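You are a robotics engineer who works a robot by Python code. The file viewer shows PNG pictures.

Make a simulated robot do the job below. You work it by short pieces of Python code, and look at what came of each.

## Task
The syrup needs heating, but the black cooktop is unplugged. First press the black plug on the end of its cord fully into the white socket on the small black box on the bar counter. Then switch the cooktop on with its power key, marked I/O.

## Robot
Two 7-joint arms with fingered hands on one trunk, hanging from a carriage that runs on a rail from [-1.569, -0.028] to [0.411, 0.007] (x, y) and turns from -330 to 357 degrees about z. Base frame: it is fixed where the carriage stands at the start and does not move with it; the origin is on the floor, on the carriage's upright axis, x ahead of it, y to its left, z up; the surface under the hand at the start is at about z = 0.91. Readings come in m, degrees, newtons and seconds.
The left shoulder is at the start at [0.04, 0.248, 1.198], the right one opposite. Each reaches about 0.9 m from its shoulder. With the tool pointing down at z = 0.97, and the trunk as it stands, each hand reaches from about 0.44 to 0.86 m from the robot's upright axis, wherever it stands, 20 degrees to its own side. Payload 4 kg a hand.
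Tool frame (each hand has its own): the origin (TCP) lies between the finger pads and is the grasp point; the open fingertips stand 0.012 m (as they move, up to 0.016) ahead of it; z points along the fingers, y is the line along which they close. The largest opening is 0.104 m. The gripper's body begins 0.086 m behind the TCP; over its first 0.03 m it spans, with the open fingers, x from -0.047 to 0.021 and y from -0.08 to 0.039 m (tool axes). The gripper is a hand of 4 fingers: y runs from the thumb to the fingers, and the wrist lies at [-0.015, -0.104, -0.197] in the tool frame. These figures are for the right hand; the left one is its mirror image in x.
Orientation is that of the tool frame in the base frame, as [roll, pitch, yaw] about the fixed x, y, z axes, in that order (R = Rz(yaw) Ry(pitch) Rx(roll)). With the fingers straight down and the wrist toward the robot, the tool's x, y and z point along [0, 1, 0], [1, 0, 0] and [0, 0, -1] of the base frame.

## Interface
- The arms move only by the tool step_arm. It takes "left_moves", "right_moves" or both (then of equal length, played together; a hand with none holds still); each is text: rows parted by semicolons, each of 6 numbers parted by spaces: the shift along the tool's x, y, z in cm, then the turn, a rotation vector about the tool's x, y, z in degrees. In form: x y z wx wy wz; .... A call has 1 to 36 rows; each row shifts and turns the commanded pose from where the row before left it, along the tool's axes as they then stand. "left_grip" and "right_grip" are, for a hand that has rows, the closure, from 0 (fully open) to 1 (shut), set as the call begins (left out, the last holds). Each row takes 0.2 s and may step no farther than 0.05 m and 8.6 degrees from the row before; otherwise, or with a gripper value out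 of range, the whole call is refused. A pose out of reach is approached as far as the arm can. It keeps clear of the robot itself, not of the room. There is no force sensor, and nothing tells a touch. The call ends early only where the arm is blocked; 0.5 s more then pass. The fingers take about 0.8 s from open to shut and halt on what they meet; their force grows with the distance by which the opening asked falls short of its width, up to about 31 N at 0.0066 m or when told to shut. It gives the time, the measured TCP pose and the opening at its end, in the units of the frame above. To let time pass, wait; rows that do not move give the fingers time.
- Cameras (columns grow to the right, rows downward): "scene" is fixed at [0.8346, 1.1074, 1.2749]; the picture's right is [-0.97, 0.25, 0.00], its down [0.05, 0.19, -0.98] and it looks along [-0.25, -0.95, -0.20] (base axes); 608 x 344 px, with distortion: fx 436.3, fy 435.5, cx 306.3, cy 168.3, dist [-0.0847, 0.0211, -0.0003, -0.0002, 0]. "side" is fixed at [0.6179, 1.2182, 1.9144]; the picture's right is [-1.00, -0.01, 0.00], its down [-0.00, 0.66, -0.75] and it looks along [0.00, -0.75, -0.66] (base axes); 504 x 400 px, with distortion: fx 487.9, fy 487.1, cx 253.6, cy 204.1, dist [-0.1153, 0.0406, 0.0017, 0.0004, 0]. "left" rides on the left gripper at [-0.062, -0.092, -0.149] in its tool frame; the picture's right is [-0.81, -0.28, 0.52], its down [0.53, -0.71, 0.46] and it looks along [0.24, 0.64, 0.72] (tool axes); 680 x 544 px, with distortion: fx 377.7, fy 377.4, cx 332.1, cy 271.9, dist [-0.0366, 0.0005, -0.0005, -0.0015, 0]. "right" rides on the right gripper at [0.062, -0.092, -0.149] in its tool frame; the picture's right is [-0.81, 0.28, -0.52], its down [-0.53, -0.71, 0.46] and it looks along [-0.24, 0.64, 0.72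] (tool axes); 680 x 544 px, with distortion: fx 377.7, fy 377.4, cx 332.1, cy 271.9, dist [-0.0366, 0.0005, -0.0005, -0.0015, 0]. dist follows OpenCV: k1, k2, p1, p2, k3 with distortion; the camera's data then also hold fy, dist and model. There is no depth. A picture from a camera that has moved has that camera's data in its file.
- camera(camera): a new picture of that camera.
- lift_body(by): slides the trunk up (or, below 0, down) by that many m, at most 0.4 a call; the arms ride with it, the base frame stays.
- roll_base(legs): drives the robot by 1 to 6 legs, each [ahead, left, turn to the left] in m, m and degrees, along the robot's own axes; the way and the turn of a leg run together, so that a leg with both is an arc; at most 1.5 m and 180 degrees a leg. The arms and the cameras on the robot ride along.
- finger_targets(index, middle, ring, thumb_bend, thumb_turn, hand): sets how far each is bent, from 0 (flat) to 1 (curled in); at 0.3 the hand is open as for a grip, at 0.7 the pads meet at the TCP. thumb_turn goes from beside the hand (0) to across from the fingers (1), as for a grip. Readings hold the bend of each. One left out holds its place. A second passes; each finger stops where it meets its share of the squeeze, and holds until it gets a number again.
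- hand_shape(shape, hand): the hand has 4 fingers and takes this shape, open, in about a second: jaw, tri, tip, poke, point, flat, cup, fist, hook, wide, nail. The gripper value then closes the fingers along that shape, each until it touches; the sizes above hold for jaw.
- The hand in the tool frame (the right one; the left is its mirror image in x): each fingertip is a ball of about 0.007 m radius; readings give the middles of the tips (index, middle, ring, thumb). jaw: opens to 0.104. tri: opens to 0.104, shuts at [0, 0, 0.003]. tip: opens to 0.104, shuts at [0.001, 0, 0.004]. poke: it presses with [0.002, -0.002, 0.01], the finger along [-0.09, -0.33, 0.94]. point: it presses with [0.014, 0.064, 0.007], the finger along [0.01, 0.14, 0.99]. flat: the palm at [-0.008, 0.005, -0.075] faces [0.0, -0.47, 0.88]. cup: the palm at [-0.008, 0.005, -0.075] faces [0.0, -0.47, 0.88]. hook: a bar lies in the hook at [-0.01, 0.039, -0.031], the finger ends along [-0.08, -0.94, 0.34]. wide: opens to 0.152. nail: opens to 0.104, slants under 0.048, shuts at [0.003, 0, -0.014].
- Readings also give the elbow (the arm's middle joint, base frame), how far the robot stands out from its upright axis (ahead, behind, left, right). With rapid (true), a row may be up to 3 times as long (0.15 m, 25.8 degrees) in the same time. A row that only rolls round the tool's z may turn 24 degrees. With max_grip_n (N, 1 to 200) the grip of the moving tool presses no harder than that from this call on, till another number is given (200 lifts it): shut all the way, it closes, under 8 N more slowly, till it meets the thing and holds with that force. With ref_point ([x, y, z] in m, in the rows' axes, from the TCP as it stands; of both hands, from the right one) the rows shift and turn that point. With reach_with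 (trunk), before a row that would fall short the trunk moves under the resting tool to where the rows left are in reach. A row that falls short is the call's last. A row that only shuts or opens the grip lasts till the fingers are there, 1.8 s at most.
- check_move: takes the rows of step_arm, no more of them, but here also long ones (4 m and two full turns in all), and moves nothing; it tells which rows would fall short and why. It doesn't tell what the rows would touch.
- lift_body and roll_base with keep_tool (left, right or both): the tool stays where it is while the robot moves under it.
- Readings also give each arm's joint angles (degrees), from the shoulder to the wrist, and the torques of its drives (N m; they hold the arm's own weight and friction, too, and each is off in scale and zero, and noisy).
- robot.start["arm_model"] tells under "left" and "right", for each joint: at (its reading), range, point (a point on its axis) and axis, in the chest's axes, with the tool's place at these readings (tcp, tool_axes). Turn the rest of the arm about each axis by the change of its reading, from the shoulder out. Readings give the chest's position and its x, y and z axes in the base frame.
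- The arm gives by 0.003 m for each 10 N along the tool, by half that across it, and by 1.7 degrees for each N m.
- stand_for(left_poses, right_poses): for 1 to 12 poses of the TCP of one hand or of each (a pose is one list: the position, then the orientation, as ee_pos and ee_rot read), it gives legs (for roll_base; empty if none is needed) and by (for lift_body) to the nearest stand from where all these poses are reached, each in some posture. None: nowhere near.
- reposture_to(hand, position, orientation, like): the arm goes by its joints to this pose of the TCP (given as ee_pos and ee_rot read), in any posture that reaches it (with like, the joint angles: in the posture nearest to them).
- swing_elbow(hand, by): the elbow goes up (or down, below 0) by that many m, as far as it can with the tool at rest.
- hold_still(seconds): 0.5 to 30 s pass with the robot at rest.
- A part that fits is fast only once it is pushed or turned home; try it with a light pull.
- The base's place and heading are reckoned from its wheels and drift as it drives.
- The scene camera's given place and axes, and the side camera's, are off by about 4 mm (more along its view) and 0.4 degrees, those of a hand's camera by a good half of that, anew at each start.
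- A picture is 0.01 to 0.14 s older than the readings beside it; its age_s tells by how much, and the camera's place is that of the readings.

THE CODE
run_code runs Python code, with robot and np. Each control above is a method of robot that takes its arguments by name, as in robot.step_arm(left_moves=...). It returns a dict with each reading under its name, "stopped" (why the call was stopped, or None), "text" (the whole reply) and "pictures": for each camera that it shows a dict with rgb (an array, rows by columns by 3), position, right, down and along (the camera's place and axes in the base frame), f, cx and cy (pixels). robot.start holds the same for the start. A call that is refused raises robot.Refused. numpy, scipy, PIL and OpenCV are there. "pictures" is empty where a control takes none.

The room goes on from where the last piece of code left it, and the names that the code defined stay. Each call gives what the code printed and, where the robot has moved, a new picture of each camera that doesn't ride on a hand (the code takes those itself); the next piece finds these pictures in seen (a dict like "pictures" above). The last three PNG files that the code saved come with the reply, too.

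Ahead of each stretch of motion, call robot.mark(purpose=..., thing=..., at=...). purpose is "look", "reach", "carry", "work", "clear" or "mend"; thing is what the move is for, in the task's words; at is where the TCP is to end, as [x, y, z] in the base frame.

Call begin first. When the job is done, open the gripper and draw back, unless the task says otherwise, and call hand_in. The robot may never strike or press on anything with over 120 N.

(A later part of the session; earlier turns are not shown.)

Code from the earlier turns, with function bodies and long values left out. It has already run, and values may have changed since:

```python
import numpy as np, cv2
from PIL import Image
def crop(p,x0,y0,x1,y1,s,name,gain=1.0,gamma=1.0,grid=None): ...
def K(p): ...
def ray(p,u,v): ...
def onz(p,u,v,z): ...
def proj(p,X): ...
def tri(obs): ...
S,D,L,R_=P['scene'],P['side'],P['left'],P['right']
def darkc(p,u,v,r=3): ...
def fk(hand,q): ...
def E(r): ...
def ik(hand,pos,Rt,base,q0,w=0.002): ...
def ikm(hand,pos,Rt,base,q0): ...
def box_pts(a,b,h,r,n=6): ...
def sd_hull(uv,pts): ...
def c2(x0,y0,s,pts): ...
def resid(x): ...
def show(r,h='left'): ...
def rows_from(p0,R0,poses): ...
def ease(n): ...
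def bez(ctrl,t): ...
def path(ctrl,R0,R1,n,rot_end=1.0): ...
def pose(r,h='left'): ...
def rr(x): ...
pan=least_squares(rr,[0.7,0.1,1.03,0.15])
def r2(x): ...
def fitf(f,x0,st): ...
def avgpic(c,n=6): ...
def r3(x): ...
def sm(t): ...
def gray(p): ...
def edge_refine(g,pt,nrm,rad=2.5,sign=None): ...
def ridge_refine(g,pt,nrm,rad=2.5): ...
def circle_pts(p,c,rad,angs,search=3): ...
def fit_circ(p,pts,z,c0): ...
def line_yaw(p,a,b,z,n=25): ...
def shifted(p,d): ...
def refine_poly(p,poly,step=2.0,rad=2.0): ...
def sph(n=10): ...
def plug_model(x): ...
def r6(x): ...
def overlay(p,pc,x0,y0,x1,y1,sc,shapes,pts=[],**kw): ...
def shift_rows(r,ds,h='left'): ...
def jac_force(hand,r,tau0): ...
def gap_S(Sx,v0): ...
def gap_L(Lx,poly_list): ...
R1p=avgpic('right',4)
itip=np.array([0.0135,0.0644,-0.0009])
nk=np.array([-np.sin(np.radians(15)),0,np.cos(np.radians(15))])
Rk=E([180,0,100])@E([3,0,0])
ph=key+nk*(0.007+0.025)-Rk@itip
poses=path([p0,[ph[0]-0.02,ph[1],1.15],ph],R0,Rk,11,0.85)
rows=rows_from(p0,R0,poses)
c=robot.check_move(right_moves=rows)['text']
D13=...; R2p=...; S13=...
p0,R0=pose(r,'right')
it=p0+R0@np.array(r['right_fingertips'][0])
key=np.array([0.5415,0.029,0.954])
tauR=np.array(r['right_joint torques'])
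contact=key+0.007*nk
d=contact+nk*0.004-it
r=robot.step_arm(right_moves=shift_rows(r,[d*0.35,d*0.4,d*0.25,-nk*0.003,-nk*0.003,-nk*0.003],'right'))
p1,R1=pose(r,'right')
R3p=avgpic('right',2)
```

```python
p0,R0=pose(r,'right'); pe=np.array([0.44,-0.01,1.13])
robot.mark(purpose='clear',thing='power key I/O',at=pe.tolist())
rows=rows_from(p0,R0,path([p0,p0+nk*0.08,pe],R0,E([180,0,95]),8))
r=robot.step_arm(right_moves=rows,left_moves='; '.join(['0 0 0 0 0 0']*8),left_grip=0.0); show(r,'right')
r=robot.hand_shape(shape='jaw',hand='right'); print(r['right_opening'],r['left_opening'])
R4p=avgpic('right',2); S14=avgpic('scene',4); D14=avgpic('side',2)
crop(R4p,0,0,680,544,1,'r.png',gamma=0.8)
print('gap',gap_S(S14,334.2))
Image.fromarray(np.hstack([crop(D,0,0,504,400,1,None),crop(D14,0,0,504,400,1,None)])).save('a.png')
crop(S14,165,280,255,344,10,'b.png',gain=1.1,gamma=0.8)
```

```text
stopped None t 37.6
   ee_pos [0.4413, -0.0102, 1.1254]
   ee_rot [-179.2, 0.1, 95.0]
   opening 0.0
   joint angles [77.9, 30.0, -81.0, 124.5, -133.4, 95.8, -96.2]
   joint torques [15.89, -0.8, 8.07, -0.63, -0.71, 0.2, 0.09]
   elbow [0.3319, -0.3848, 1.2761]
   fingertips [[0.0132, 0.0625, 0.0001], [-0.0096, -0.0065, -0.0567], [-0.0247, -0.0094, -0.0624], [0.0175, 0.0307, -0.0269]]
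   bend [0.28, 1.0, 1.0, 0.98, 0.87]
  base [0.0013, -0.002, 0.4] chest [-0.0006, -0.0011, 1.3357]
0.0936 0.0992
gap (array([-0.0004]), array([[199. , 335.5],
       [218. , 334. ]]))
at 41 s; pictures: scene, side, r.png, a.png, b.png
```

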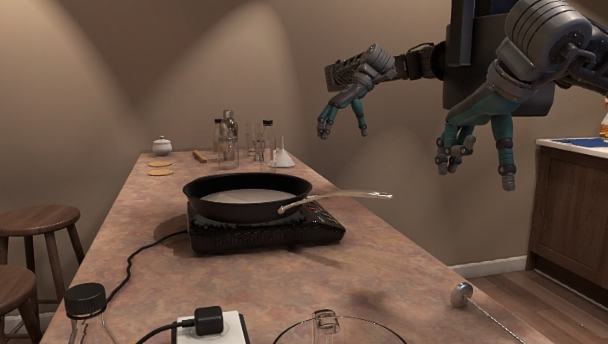

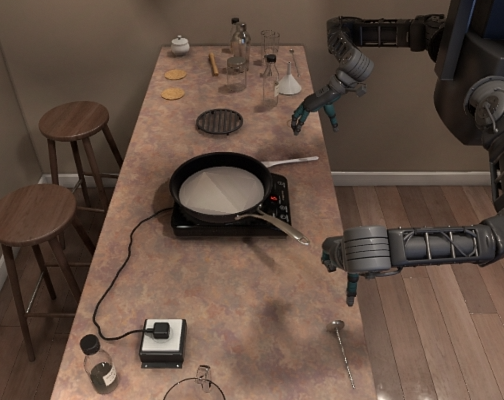

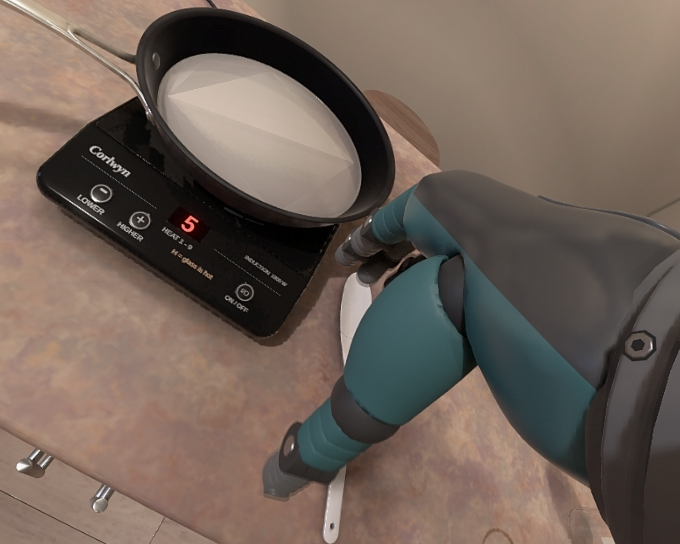

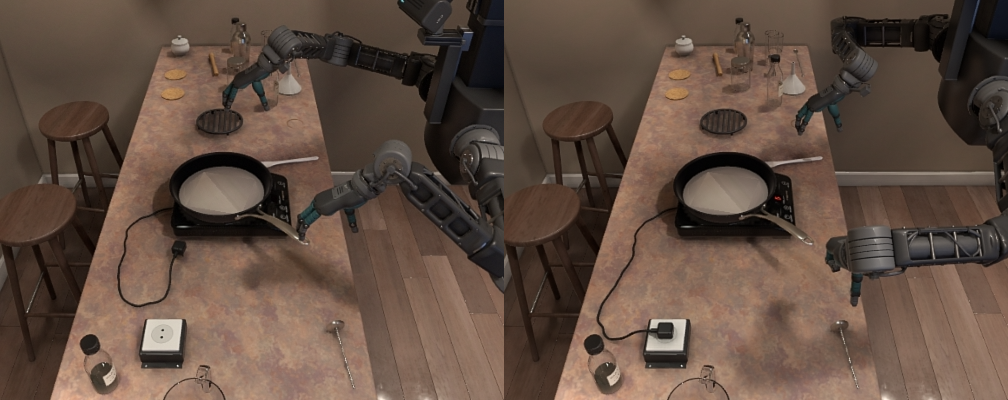

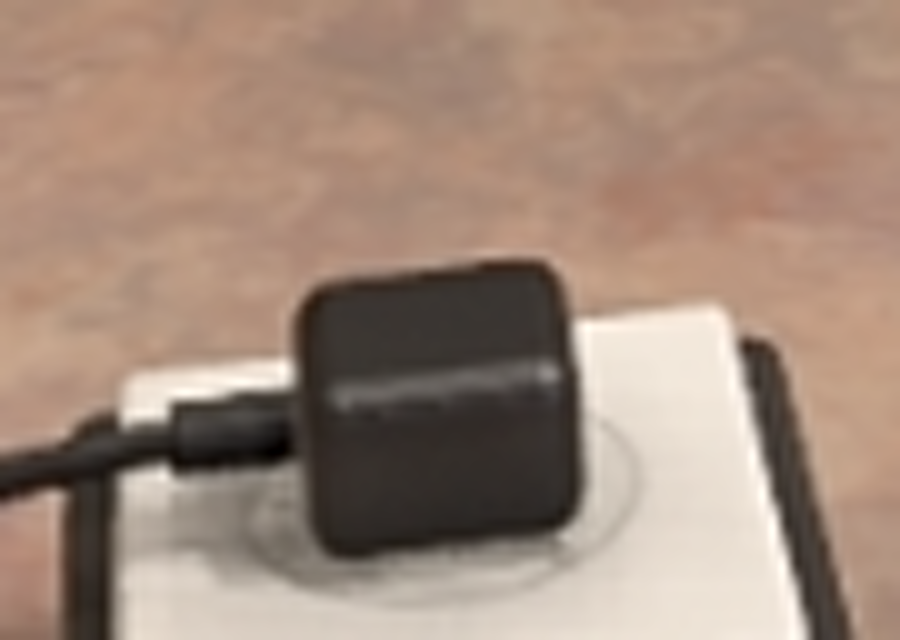

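Request:
hand_in()

```text
Handed in.
```

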